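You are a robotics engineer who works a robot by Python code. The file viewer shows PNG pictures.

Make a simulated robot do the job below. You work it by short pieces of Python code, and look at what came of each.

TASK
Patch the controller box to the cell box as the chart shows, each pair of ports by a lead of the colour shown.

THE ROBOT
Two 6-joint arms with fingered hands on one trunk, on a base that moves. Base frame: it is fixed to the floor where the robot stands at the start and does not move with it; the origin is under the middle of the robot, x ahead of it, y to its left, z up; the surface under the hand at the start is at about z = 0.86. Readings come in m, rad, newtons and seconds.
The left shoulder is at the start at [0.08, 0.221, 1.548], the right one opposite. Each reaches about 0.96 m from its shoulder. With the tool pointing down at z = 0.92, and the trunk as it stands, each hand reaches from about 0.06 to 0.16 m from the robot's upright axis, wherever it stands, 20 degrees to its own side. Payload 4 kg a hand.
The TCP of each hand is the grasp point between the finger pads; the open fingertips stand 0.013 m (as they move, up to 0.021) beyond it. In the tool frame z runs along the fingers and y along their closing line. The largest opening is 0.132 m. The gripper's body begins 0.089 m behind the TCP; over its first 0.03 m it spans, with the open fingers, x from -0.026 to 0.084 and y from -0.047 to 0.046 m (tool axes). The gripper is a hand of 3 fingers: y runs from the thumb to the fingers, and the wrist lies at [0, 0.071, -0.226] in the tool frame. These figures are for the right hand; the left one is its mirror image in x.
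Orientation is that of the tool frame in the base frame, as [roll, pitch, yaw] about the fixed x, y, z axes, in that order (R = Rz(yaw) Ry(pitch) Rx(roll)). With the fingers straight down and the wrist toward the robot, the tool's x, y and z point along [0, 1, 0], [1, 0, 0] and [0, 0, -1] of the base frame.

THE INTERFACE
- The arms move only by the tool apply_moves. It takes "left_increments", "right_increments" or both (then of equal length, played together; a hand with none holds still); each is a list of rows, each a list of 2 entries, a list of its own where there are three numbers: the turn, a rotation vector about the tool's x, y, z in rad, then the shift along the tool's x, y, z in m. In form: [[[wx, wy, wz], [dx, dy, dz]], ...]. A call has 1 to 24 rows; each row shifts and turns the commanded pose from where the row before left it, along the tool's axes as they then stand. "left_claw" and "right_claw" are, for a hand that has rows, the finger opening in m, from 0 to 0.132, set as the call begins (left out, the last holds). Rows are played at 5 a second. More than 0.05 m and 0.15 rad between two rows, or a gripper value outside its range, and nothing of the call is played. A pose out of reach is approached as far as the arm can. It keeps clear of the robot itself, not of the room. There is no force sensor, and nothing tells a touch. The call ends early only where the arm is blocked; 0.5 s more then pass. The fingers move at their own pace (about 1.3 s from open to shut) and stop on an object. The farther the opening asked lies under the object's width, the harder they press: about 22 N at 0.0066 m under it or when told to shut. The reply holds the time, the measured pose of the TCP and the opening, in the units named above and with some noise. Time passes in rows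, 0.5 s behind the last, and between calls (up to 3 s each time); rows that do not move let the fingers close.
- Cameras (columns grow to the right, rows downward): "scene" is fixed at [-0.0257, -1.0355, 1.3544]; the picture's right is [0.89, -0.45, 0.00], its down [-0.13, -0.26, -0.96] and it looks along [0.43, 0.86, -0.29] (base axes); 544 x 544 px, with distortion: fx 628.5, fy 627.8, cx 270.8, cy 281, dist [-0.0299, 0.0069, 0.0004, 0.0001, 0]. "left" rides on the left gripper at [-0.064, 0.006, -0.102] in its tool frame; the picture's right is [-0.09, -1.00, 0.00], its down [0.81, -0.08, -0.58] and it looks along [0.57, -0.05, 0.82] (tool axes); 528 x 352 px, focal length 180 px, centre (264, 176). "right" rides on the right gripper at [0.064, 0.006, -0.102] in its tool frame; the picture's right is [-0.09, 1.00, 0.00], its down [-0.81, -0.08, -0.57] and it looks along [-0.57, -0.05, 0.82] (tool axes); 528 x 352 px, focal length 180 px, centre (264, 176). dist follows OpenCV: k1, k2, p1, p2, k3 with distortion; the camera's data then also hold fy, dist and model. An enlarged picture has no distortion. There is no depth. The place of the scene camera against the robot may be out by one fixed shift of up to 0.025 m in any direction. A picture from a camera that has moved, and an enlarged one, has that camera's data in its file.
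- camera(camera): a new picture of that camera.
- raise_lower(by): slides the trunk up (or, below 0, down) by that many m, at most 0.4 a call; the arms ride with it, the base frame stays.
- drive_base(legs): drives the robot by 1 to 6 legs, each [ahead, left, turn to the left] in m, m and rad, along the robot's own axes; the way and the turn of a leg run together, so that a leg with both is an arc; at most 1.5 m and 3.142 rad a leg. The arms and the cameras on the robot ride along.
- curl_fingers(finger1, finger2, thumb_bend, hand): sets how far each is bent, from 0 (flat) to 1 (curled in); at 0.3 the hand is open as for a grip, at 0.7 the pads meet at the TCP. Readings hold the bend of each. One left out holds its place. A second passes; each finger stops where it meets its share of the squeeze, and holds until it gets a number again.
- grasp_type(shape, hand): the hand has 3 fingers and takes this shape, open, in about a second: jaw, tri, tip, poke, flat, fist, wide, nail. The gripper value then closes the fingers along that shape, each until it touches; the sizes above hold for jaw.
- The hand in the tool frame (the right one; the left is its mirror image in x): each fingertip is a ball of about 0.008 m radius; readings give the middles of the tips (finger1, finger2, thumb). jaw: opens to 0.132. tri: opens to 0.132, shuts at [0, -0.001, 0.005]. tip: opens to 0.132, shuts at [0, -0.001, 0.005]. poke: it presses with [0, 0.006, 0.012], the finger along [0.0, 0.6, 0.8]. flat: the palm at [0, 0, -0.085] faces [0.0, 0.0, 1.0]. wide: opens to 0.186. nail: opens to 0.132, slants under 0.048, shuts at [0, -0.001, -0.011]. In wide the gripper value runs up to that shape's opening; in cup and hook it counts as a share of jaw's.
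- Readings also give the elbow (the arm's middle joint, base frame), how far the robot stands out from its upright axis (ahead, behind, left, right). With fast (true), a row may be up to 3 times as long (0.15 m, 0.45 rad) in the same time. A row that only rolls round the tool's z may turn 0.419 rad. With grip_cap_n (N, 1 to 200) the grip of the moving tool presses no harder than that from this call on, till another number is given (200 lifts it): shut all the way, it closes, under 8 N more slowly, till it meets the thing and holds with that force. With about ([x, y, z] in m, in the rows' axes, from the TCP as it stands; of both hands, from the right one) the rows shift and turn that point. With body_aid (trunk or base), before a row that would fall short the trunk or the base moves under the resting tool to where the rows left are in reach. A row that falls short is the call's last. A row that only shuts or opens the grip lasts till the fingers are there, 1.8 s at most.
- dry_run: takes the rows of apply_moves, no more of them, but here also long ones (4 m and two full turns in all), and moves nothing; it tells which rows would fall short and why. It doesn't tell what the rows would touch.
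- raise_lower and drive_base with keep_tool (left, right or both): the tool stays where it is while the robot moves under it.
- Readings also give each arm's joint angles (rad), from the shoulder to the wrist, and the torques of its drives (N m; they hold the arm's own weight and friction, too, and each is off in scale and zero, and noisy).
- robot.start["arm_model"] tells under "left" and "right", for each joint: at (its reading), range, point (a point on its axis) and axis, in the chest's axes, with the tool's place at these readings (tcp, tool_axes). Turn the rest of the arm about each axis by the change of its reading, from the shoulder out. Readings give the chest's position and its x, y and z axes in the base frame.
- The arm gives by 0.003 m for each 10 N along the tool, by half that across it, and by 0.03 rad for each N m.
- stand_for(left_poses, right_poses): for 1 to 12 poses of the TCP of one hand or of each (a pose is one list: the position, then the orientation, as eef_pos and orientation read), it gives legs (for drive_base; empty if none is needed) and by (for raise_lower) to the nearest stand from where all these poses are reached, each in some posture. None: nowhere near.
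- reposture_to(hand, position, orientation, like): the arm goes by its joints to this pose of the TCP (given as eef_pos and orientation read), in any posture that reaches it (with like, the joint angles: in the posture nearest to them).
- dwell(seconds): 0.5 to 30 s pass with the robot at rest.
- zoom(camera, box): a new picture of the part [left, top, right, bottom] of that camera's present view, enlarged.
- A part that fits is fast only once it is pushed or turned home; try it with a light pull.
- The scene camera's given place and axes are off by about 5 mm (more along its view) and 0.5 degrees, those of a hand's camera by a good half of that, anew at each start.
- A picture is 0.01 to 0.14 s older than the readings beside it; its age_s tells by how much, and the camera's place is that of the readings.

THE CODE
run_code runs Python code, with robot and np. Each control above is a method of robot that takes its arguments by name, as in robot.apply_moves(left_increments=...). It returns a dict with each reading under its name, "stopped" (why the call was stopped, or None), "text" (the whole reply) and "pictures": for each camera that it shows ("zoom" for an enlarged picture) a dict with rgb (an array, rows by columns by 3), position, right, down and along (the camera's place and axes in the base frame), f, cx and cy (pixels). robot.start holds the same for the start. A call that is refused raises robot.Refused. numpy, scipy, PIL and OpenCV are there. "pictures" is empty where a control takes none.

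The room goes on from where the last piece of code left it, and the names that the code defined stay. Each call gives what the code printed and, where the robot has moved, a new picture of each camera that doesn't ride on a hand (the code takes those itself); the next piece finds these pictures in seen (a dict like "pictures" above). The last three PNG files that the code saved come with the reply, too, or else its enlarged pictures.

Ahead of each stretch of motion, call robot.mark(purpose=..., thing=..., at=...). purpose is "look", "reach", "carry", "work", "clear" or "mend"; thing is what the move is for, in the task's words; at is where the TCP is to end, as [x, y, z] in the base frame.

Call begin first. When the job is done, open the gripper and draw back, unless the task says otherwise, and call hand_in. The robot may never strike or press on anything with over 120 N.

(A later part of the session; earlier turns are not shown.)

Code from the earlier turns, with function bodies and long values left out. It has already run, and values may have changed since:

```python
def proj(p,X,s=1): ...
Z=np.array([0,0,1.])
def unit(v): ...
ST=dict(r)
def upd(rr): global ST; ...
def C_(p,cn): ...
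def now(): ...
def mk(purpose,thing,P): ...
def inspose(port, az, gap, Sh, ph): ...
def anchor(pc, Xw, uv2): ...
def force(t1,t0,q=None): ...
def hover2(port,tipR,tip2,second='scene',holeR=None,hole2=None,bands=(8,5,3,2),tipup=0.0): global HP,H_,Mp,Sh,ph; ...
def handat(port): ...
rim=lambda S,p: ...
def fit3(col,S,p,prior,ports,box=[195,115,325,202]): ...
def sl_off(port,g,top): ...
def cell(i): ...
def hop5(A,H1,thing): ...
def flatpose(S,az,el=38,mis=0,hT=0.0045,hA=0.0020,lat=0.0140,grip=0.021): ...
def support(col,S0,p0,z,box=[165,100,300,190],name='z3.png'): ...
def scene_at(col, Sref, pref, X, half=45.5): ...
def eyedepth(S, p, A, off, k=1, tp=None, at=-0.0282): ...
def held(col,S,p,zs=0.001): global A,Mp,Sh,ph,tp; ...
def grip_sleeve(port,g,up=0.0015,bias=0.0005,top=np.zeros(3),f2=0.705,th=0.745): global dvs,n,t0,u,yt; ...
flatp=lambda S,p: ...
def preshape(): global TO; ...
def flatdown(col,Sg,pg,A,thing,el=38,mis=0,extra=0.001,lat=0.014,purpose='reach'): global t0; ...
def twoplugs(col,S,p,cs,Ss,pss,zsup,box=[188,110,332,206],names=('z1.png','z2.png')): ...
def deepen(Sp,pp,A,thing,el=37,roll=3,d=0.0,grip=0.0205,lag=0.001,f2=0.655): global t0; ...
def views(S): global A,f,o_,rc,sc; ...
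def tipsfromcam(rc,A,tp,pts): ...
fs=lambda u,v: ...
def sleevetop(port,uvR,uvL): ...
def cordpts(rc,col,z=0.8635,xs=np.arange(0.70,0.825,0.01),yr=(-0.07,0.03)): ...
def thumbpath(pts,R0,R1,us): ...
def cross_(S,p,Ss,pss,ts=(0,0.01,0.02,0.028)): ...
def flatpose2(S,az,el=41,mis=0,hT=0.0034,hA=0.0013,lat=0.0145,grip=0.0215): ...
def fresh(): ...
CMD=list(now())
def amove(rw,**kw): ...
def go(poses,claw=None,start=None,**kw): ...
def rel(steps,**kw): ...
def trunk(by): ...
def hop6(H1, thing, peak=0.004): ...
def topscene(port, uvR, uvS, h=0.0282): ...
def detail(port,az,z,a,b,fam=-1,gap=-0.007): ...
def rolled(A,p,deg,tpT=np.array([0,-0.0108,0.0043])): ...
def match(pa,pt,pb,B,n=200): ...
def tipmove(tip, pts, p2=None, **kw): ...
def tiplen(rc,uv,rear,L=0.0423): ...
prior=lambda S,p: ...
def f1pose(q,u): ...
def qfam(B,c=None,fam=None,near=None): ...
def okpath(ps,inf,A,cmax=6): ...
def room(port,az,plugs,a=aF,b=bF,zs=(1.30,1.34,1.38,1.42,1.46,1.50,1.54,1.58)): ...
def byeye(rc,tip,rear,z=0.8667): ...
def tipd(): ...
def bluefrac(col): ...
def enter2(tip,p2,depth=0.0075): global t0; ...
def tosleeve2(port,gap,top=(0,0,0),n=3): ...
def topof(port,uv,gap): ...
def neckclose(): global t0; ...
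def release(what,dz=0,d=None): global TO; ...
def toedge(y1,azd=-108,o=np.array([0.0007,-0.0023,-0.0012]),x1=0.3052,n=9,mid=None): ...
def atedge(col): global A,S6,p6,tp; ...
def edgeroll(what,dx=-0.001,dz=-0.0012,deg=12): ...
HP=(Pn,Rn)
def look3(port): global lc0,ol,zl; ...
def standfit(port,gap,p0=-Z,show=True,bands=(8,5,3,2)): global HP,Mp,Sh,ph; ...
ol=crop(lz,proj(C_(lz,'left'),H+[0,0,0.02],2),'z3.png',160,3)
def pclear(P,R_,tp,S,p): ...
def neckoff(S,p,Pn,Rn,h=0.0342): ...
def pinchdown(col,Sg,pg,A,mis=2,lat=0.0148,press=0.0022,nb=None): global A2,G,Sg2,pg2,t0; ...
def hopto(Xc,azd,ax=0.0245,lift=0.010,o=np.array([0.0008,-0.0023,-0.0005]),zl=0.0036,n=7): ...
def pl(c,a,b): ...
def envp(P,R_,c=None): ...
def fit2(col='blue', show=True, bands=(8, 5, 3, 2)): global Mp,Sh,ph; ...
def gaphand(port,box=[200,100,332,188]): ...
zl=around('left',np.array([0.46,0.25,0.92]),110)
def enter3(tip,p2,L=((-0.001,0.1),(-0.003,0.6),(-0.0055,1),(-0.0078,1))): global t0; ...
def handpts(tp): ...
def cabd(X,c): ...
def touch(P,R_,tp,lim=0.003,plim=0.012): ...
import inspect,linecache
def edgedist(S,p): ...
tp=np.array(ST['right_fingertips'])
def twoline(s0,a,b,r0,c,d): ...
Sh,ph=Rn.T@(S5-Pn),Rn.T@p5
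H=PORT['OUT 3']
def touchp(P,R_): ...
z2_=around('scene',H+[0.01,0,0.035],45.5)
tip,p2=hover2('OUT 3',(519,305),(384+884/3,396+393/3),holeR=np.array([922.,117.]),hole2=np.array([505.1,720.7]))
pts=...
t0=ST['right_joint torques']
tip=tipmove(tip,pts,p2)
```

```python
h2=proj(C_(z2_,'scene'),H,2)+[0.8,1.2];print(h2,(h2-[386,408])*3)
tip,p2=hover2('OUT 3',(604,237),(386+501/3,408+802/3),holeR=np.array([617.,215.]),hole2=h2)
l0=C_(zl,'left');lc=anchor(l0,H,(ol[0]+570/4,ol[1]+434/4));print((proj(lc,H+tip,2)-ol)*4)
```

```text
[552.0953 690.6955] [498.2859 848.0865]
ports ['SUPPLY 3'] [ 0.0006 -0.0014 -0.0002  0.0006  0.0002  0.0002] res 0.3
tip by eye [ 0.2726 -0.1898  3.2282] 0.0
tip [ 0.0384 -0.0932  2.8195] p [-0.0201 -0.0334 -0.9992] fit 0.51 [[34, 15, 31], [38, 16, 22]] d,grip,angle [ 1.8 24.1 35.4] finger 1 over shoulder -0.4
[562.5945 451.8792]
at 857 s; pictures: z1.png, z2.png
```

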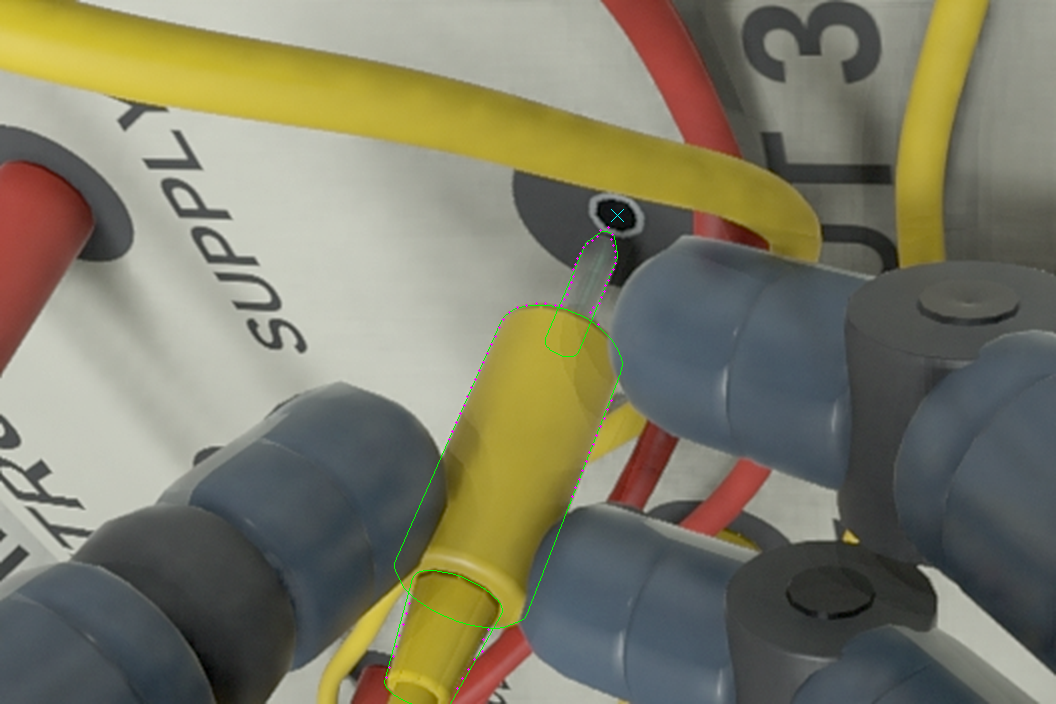

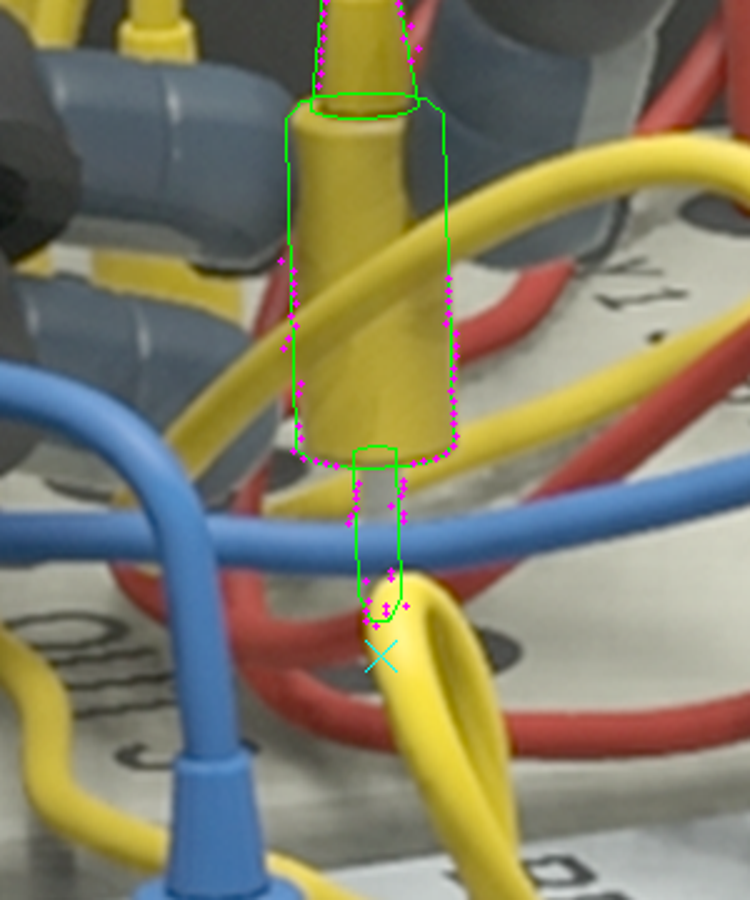

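```python
p2=unit(np.array([-0.01,-0.012,-1]));mk('work','plug into OUT 3',CMD[0]-Z*0.0105);enter2(np.array([0.0001,-0.0001,0.0029]),p2,0.0078)
```

```text
t 858.4 err [-1.7 -3.4  1.6] to CMD [-1.7 -3.4  1.6] [ 0.    -0.004  0.004] cz 1.5397
[[0.0121, 0.021, 0.0053], [-0.012, 0.01, 0.0031], [0.0002, -0.0109, 0.0059]] [-1.3628  0.0405 -3.778 ]
at 858 s; pictures: scene
```

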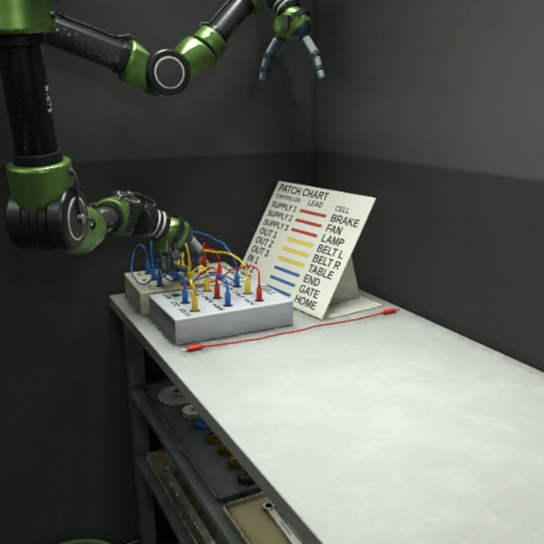

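```python
look3('OUT 3')
```

```text
crop origin (386, 408)
left origin (402, 214)
at 858 s; pictures: z1.png, z2.png, z3.png
```

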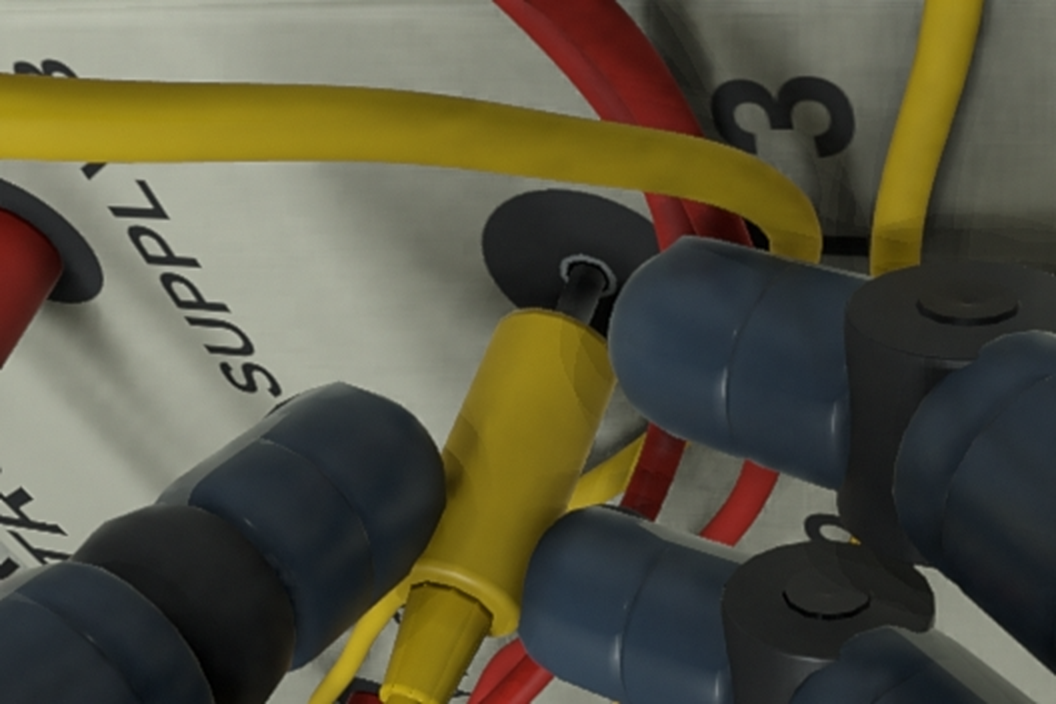

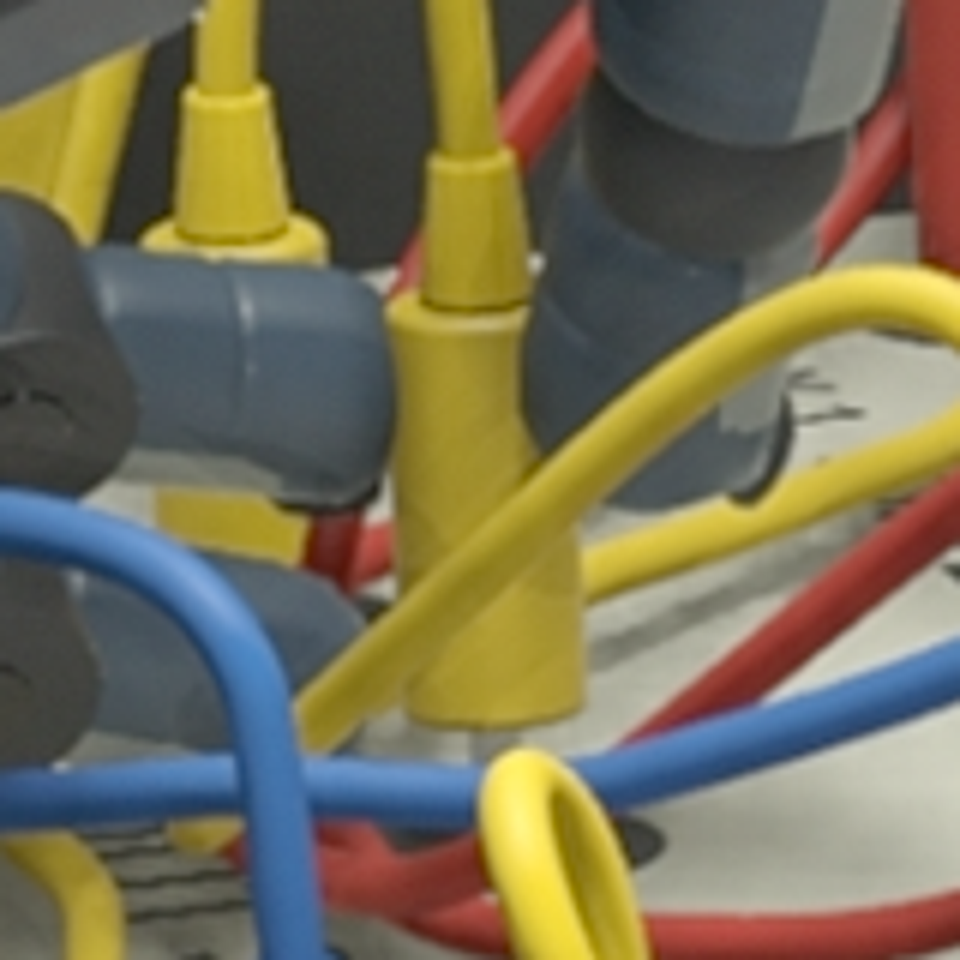

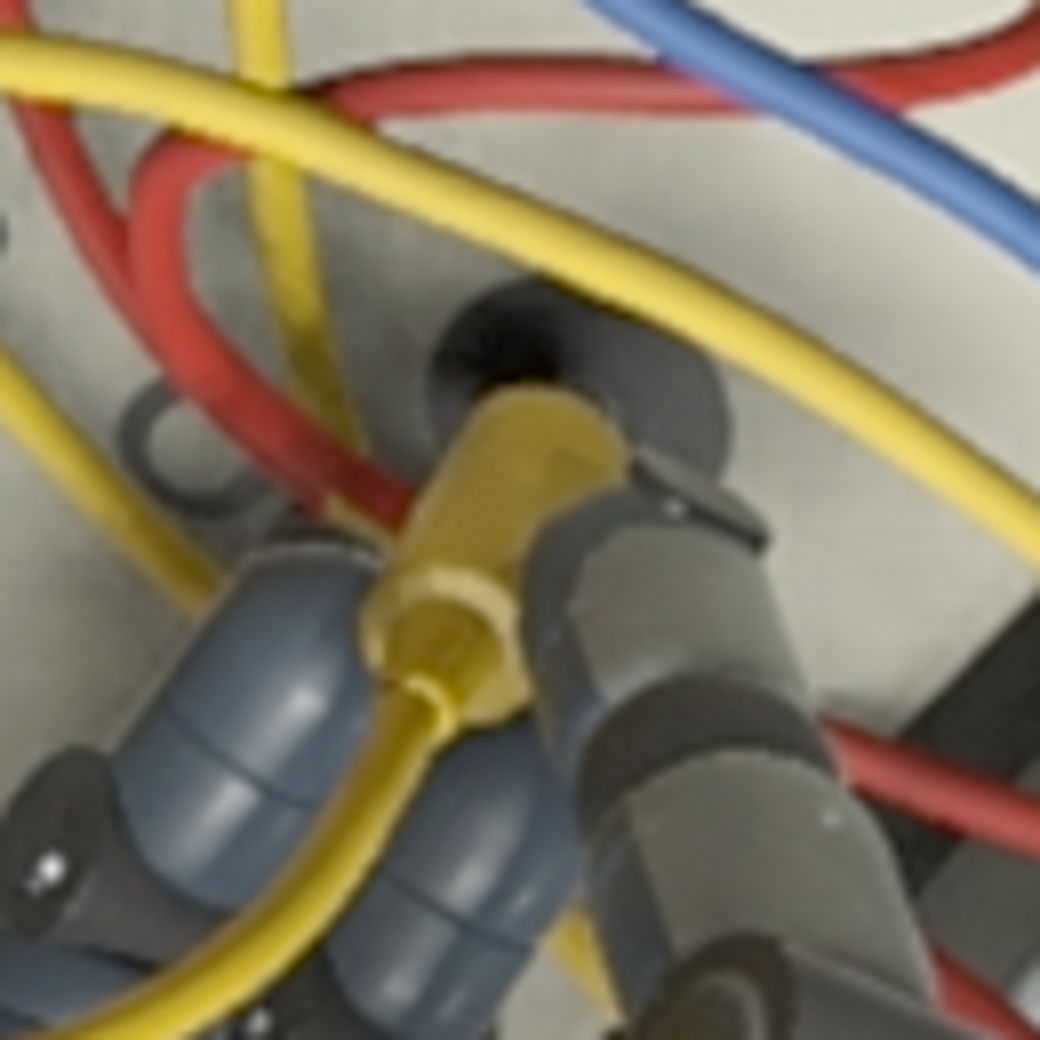

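```python
rel([[0,0,-0.002],[0,0,-0.0018]]);print(force(ST['right_joint torques'],t0))
```

```text
t 859.1 None moved [ 0.5811 -0.0392 -4.3843] asked [ 0.   0.  -3.8] to CMD [-0.2 -2.2  1. ] [[0.0119, 0.0201, 0.005], [-0.012, 0.01, 0.0031], [0.0002, -0.0109, 0.0059]] [0.63, 0.69, 0.7]
[-2.1573 -0.2731 -3.7205]
at 859 s; pictures: scene, 3607_zoom.png, 3609_zoom.png, 3610_zoom.png
```

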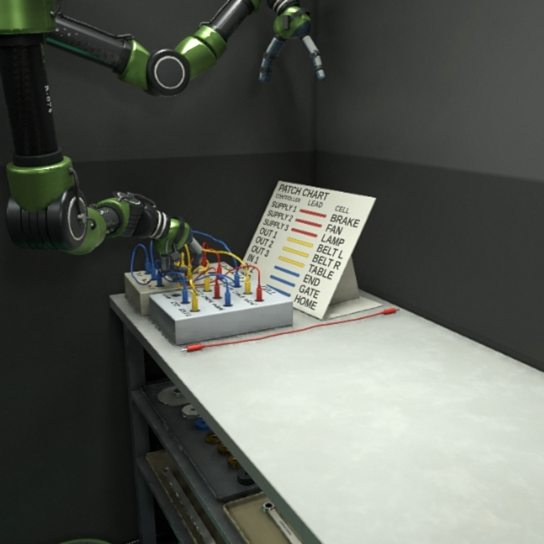

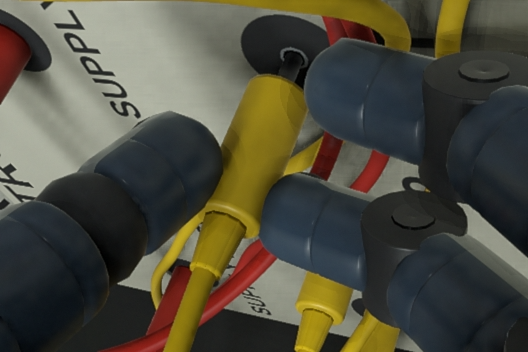

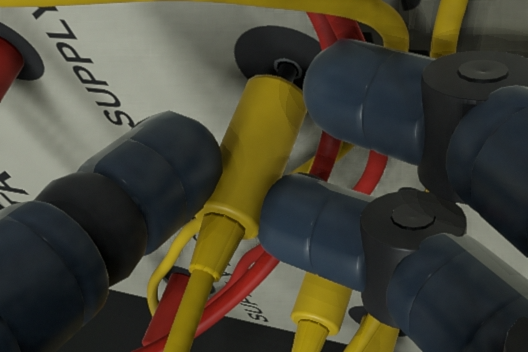

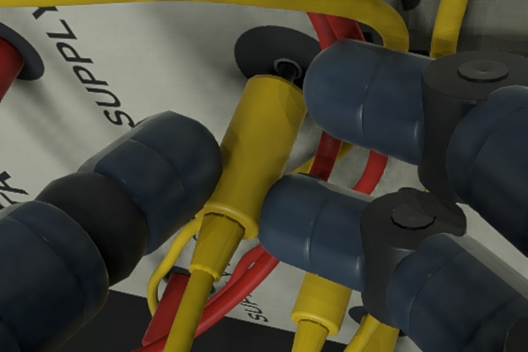

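```python
look3('OUT 3');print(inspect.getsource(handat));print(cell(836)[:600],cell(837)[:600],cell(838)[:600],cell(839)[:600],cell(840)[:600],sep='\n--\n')
```

```text
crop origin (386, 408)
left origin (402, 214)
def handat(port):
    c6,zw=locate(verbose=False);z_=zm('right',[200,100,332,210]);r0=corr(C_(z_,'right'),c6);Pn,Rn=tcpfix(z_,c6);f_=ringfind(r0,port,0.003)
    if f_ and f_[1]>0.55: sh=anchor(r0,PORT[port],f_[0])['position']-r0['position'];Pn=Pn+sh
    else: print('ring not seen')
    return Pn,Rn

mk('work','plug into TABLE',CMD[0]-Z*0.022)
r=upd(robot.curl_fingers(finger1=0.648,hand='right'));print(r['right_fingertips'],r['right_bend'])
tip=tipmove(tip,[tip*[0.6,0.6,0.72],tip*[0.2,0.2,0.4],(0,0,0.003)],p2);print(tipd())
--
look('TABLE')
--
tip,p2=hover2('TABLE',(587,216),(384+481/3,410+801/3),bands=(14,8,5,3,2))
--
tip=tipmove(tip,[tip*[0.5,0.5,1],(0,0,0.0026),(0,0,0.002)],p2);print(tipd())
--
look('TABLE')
at 859 s; pictures: z1.png, z2.png, z3.png
```

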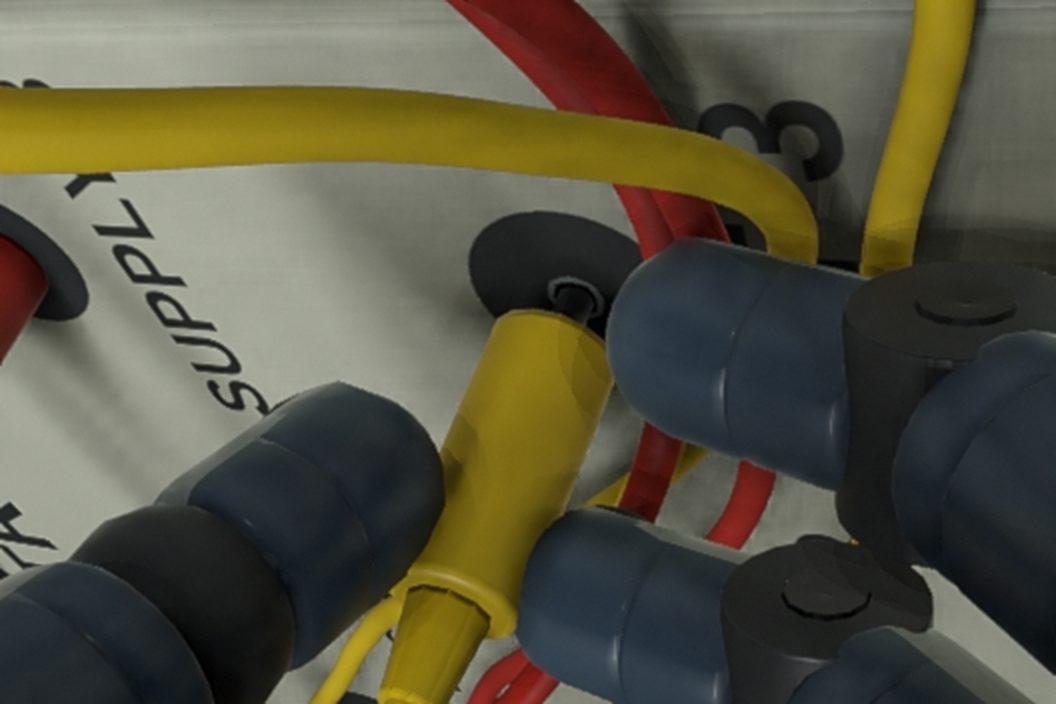

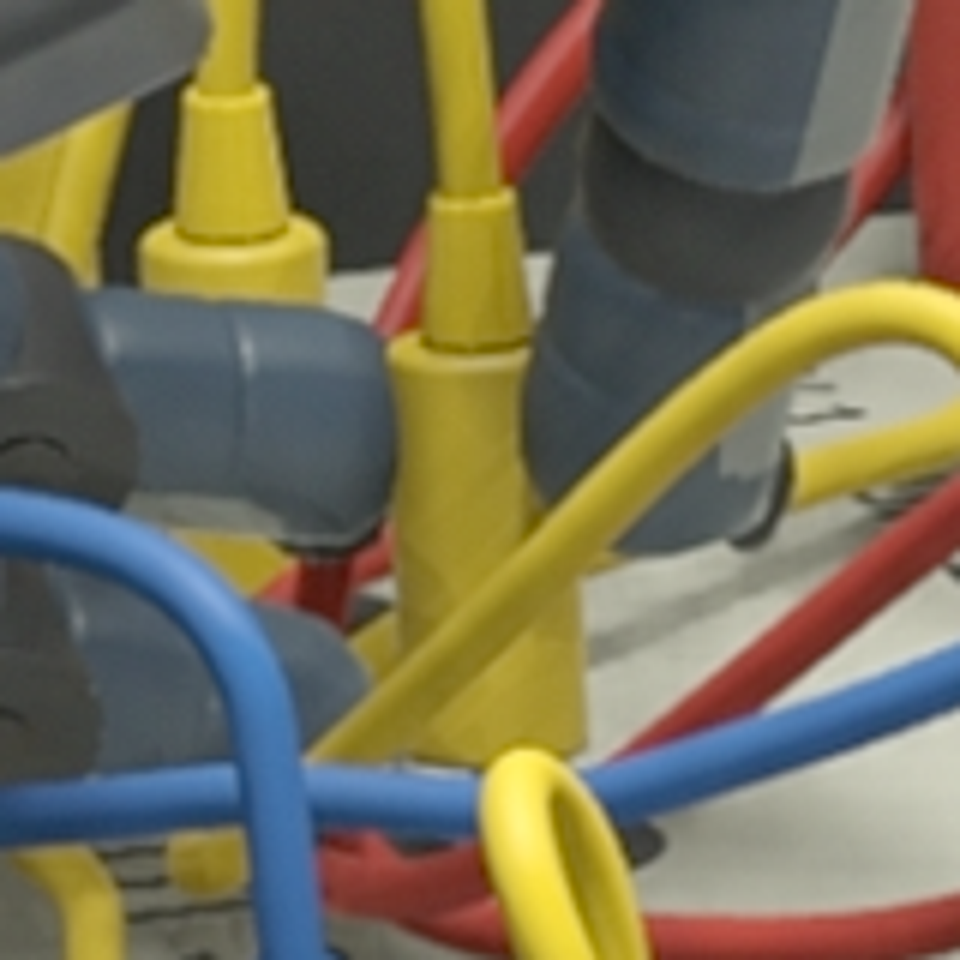

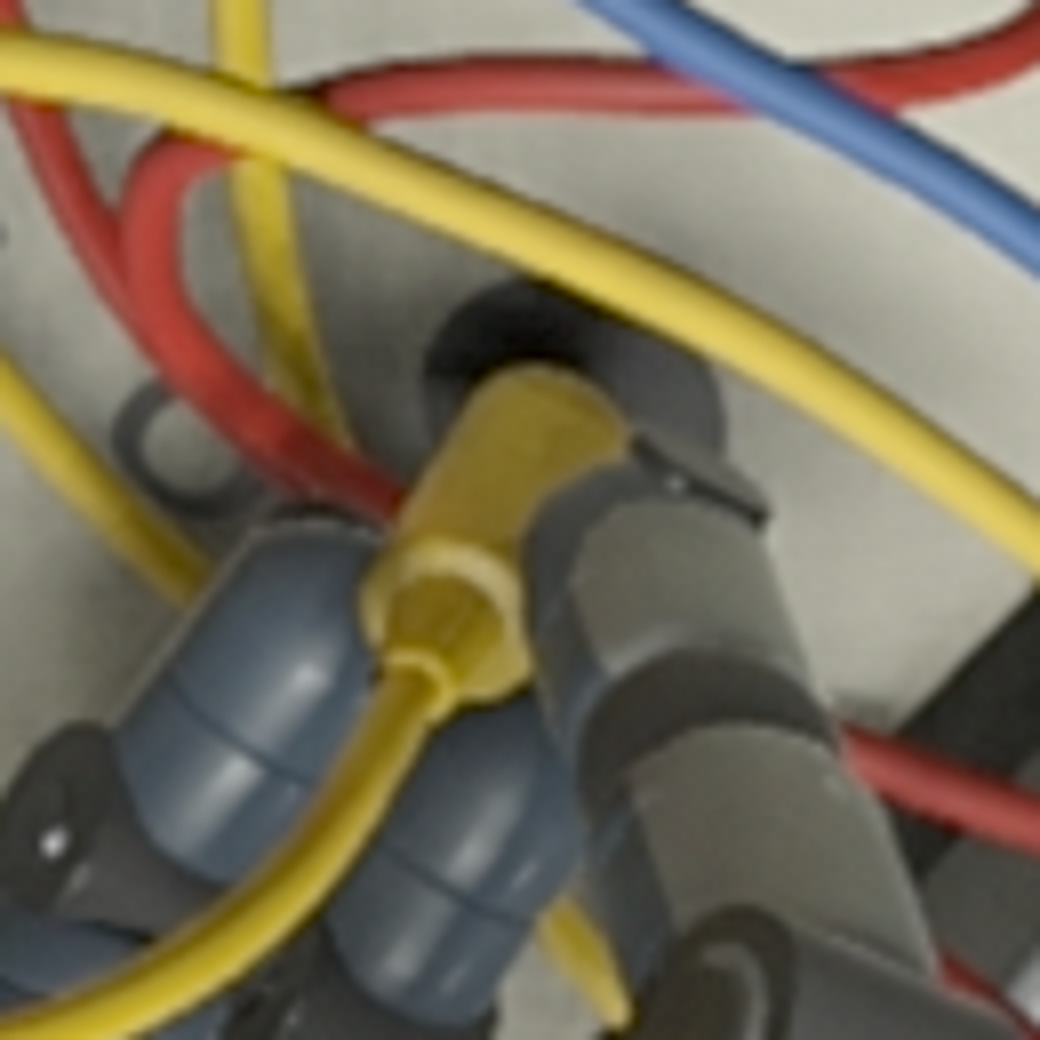

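```python
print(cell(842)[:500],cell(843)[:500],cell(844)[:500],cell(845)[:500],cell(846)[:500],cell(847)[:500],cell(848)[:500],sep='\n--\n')
tosleeve2('OUT 3',0.0067+0.0025);print(ST['right_fingertips'])
```

```text
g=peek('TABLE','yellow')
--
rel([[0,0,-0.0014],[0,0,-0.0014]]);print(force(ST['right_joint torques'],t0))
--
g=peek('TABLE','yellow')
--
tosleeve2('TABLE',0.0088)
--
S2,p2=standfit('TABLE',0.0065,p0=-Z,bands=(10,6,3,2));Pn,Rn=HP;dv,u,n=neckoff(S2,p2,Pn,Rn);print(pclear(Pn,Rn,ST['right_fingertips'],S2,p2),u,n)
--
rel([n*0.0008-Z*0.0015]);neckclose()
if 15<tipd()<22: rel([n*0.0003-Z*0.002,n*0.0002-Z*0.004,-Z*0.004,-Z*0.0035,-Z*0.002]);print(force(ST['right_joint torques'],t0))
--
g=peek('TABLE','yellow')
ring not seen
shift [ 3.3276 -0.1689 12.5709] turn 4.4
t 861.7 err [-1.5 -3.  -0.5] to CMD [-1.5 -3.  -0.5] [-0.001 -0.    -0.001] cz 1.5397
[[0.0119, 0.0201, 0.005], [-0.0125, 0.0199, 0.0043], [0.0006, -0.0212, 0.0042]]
at 862 s; pictures: scene, 3617_zoom.png, 3618_zoom.png, 3619_zoom.png
```

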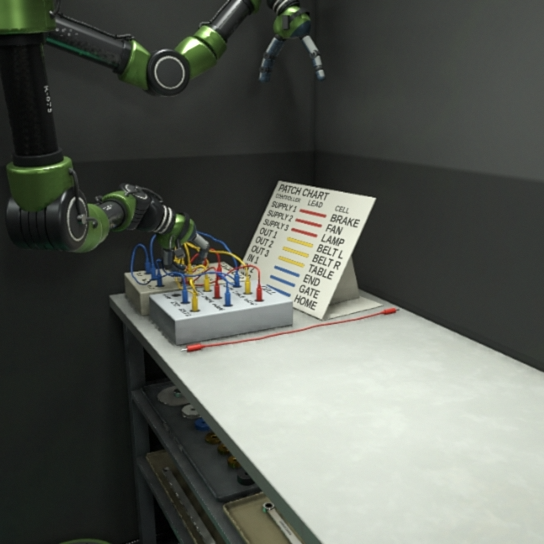

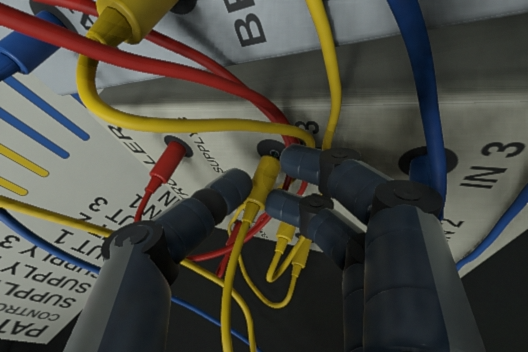

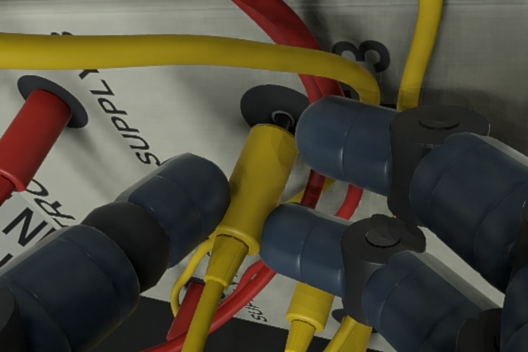

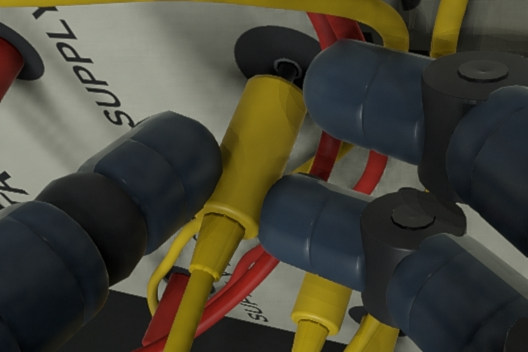

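```python
S2,p2=standfit('OUT 3',0.0067,p0=-Z,bands=(10,6,3,2));dv,u_,n_=neckoff(S2,p2,*HP)
```

```text
rings 0.32 0.54 shoulder [-0.3  0.3  6.2] p [ 0.0043 -0.016  -0.9999] fit 0.28 [[55, 16, 4], [55, 16, 24], [64, 2, 7]] [-0.1 34.2 34.2]
[[-17.8, -10.8, 25.1], [-15.2, 10.4, 36.9], [20.6, -12.5, 44.0]]
to go: along 1.0 across 0.9 up -0.9 line tilt 2.3
at 862 s; pictures: z1.png, z2.png, z3.png
```

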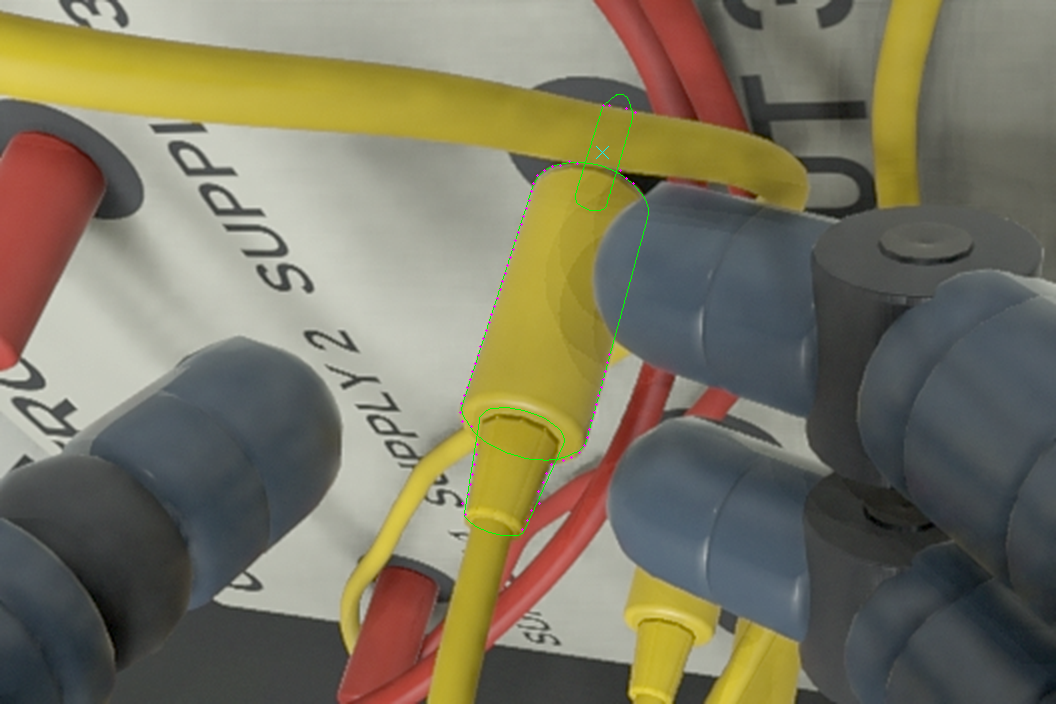

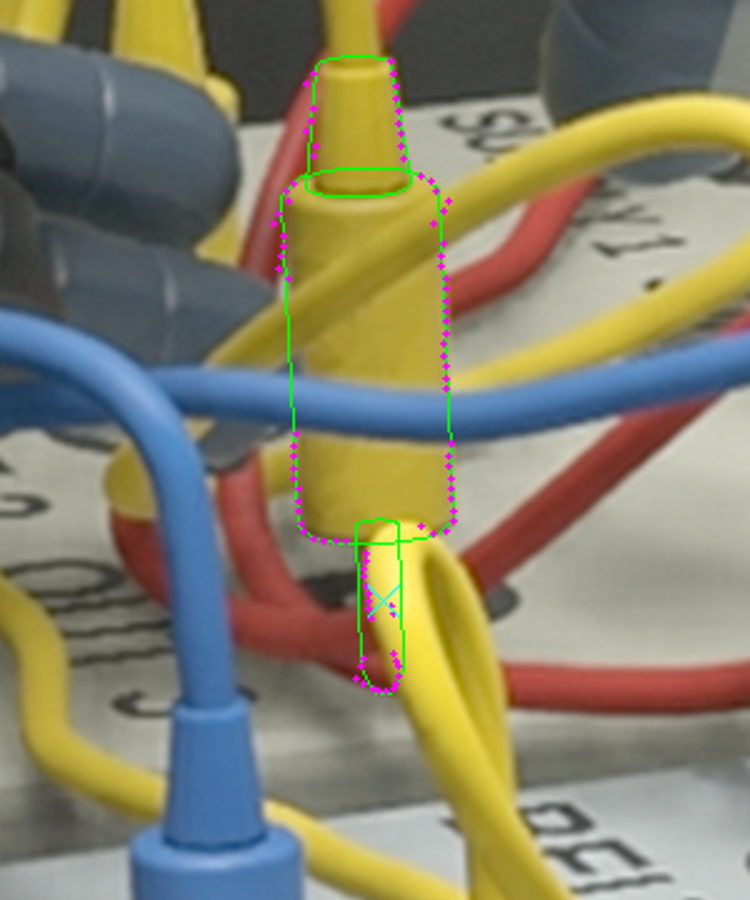

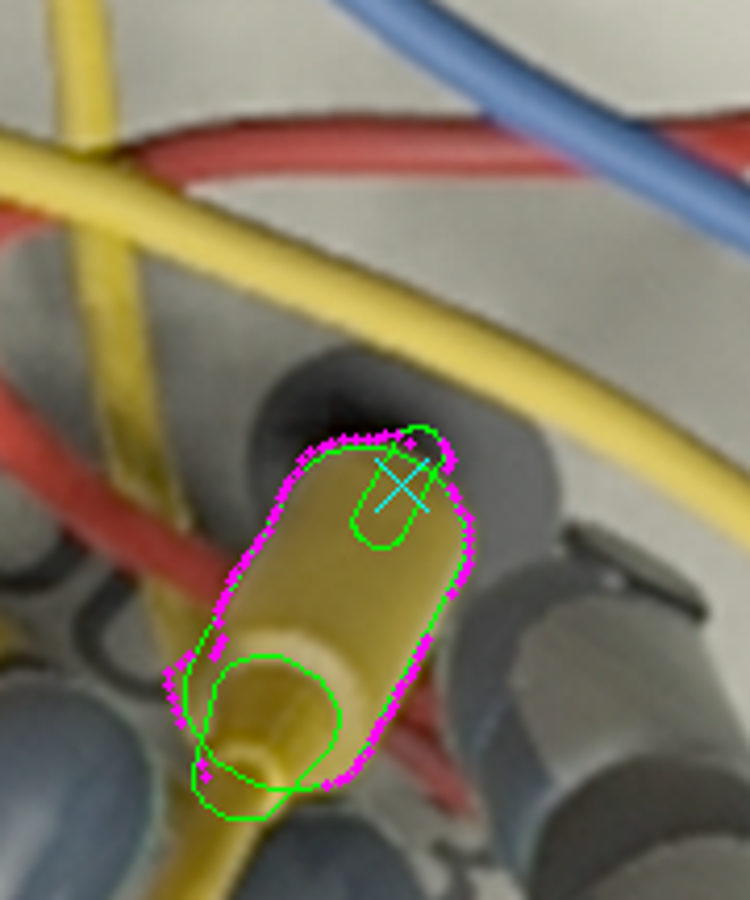

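```python
mk('work','plug into OUT 3 (press home)',CMD[0]-Z*0.016);rel([u_*0.0005-Z*0.0009]);t0=ST['right_joint torques'];r=upd(robot.curl_fingers(finger1=0.625,finger2=0.71,thumb_bend=0.738,hand='right'));print(r['right_fingertips'],tipd())
if 15<tipd()<22: rel([n_*0.0002-Z*0.002,n_*0.0002-Z*0.004,-Z*0.004,-Z*0.0035,-Z*0.002]);print(force(ST['right_joint torques'],t0))
```

```text
t 862.0 None moved [ 0.1303 -0.0113 -0.1895] asked [-0.3606  0.3462 -0.8874] to CMD [ 0.  -2.5 -0.1] [[0.0119, 0.0201, 0.005], [-0.0125, 0.0199, 0.0043], [0.0006, -0.0212, 0.0042]] [0.63, 0.63, 0.63]
[[0.0118, 0.0215, 0.0042], [-0.0118, 0.0084, 0.0046], [0.0003, -0.0019, 0.0009]] 16.31533021424942
t 865.0 None moved [-0.2962  2.529  -8.9037] asked [  0.2769   0.2886 -15.5034] to CMD [-1.1  0.2  6.5] [[0.0119, 0.0195, 0.0057], [-0.012, 0.0023, 0.0025], [-0.0008, -0.0104, 0.005]] [0.63, 0.73, 0.7]
[  2.4632  -2.4269 -14.8243]
at 865 s; pictures: scene, 3633_zoom.png, 3635_zoom.png, 3636_zoom.png
```

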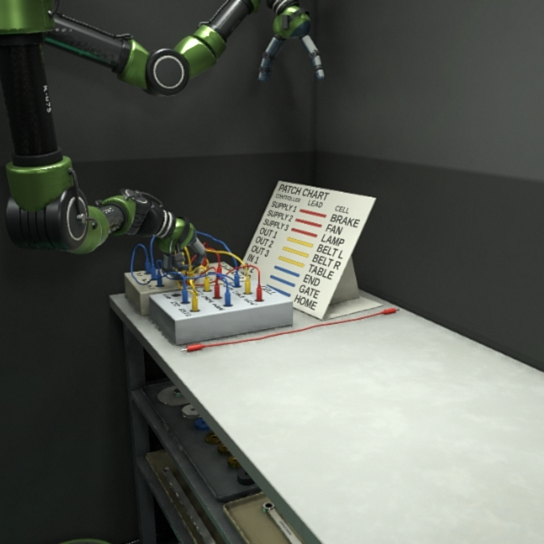

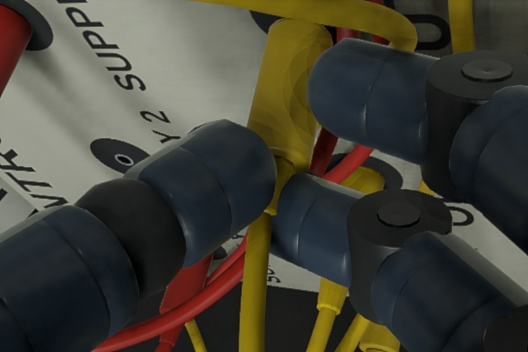

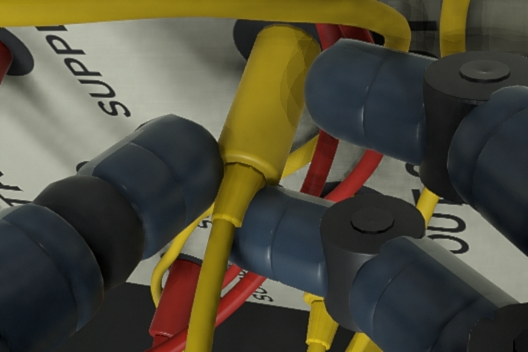

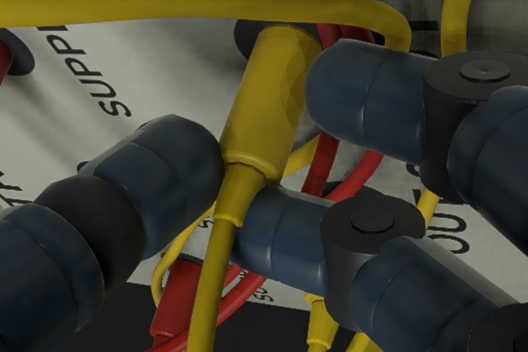

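```python
look3('OUT 3')
```

```text
crop origin (386, 408)
left origin (402, 214)
at 865 s; pictures: z1.png, z2.png, z3.png
```

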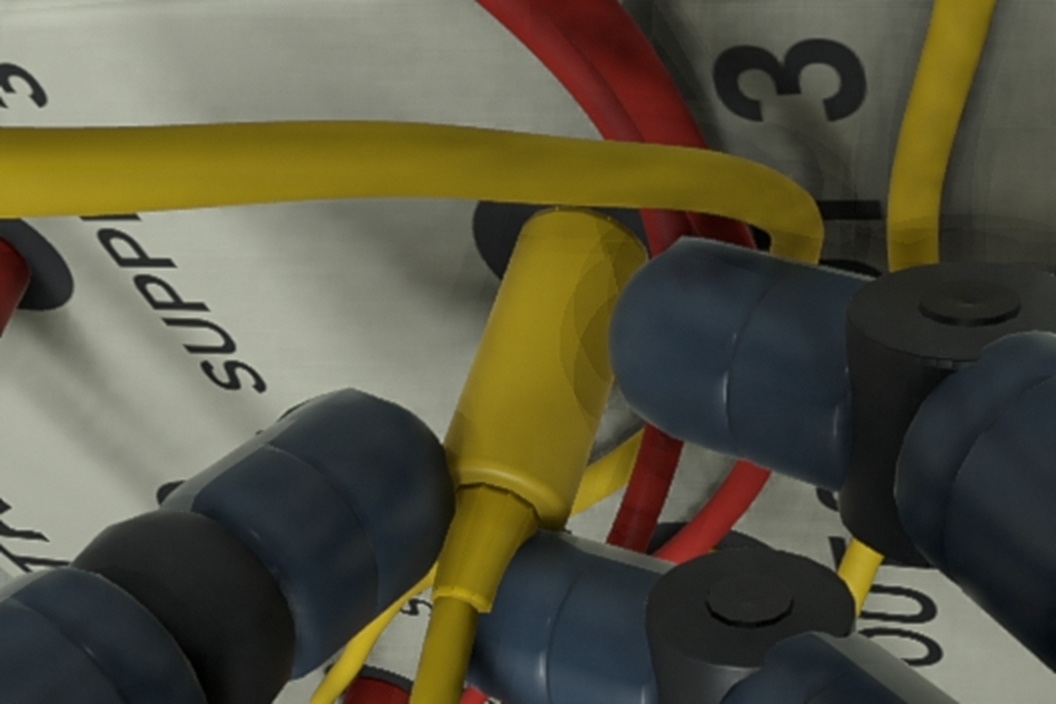

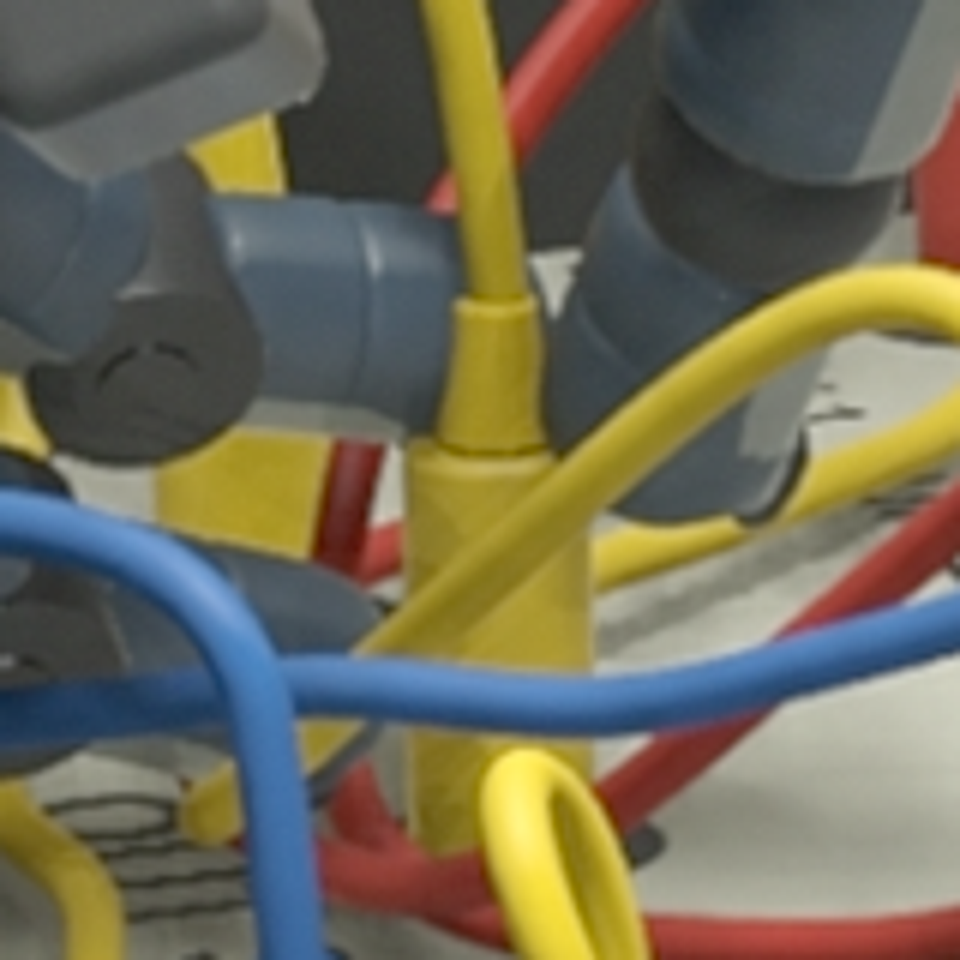

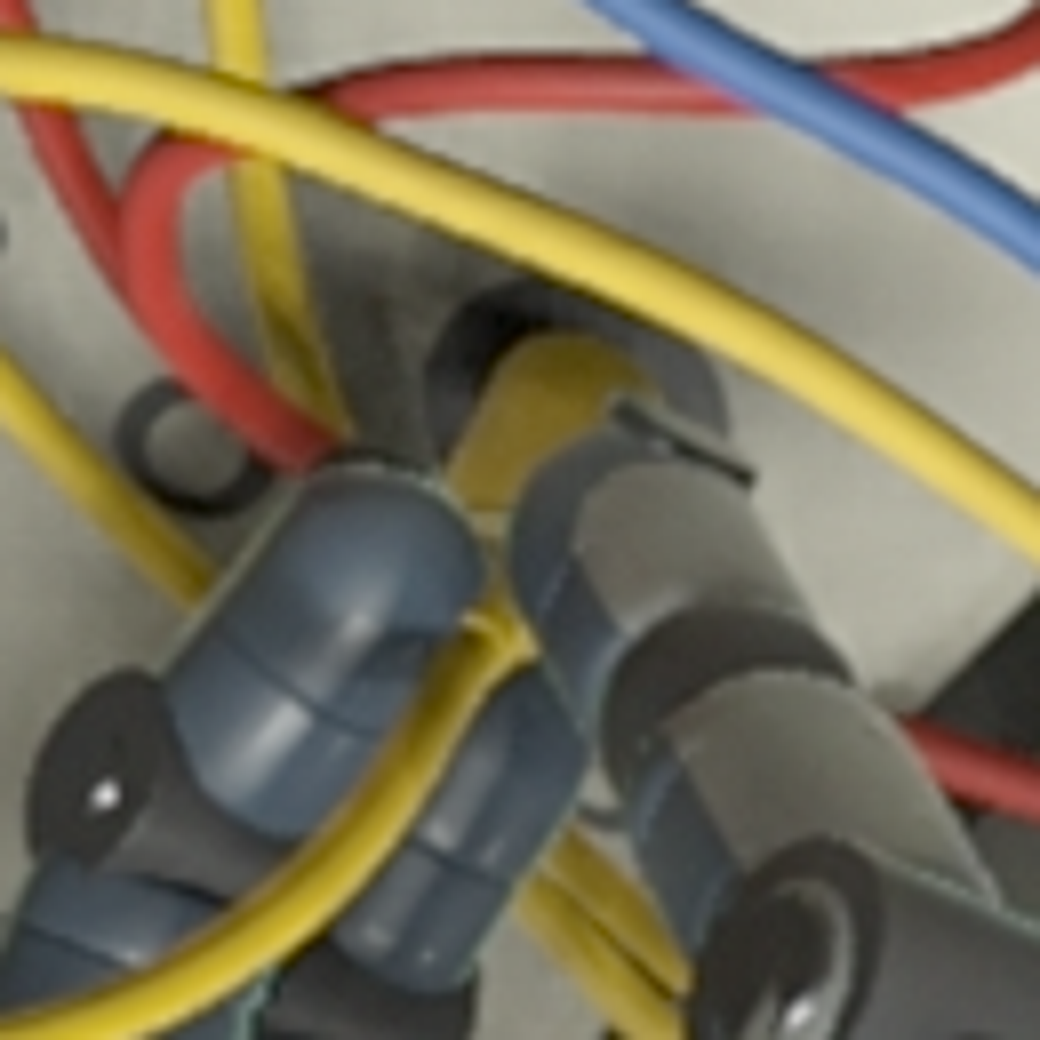

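```python
s0=C_(z2_,'scene');print((proj(s0,H+Z*0.038,2)+[0.8,1.2]-[386,408])*3);mk('work','plug in OUT 3 (light pull)',CMD[0]+Z*0.012);t1=ST['right_joint torques']
rel([Z*0.004,Z*0.004,Z*0.003,Z*0.0015]);print(force(ST['right_joint torques'],t0),tipd())
```

```text
[476.0859 298.4933]
t 866.4 None moved [-0.6625 -3.866   4.8751] asked [ 0.   0.  12.5] to CMD [-1.5 -3.8 -1. ] [[0.0126, 0.0212, 0.0053], [-0.0122, 0.0058, 0.0059], [0.0008, -0.0063, 0.0035]] [0.62, 0.7, 0.7]
[ 0.2063 -1.3568 -0.4286] 17.921216476567658
at 866 s; pictures: scene, 3643_zoom.png, 3645_zoom.png, 3646_zoom.png
```

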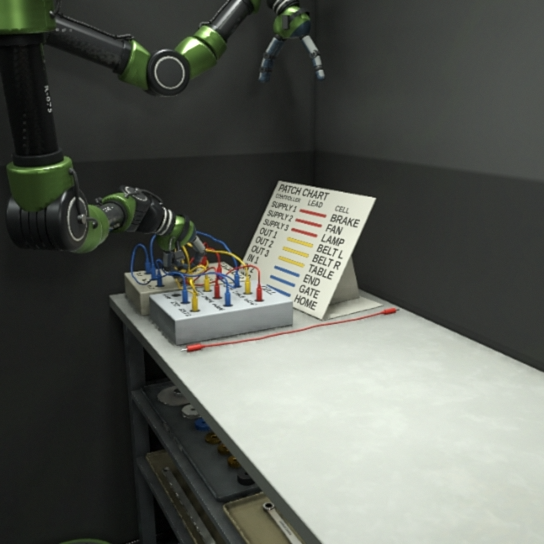

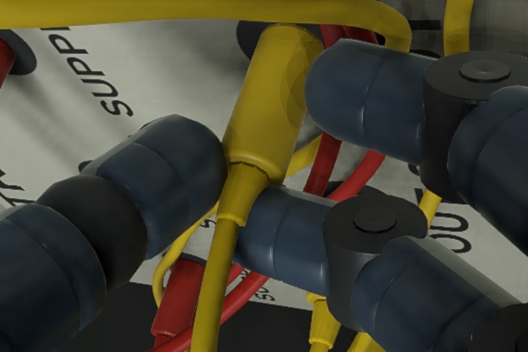

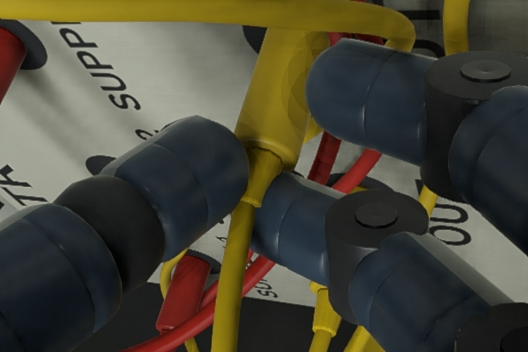

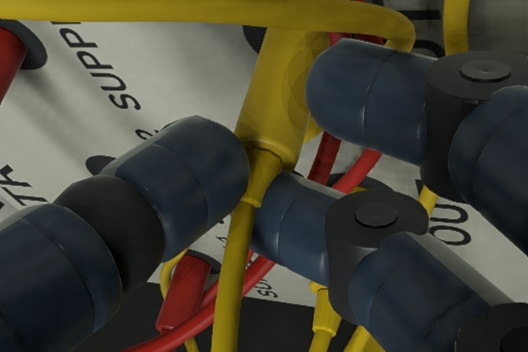

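```python
look3('OUT 3')
```

```text
crop origin (386, 408)
left origin (400, 214)
at 866 s; pictures: z1.png, z2.png, z3.png
```

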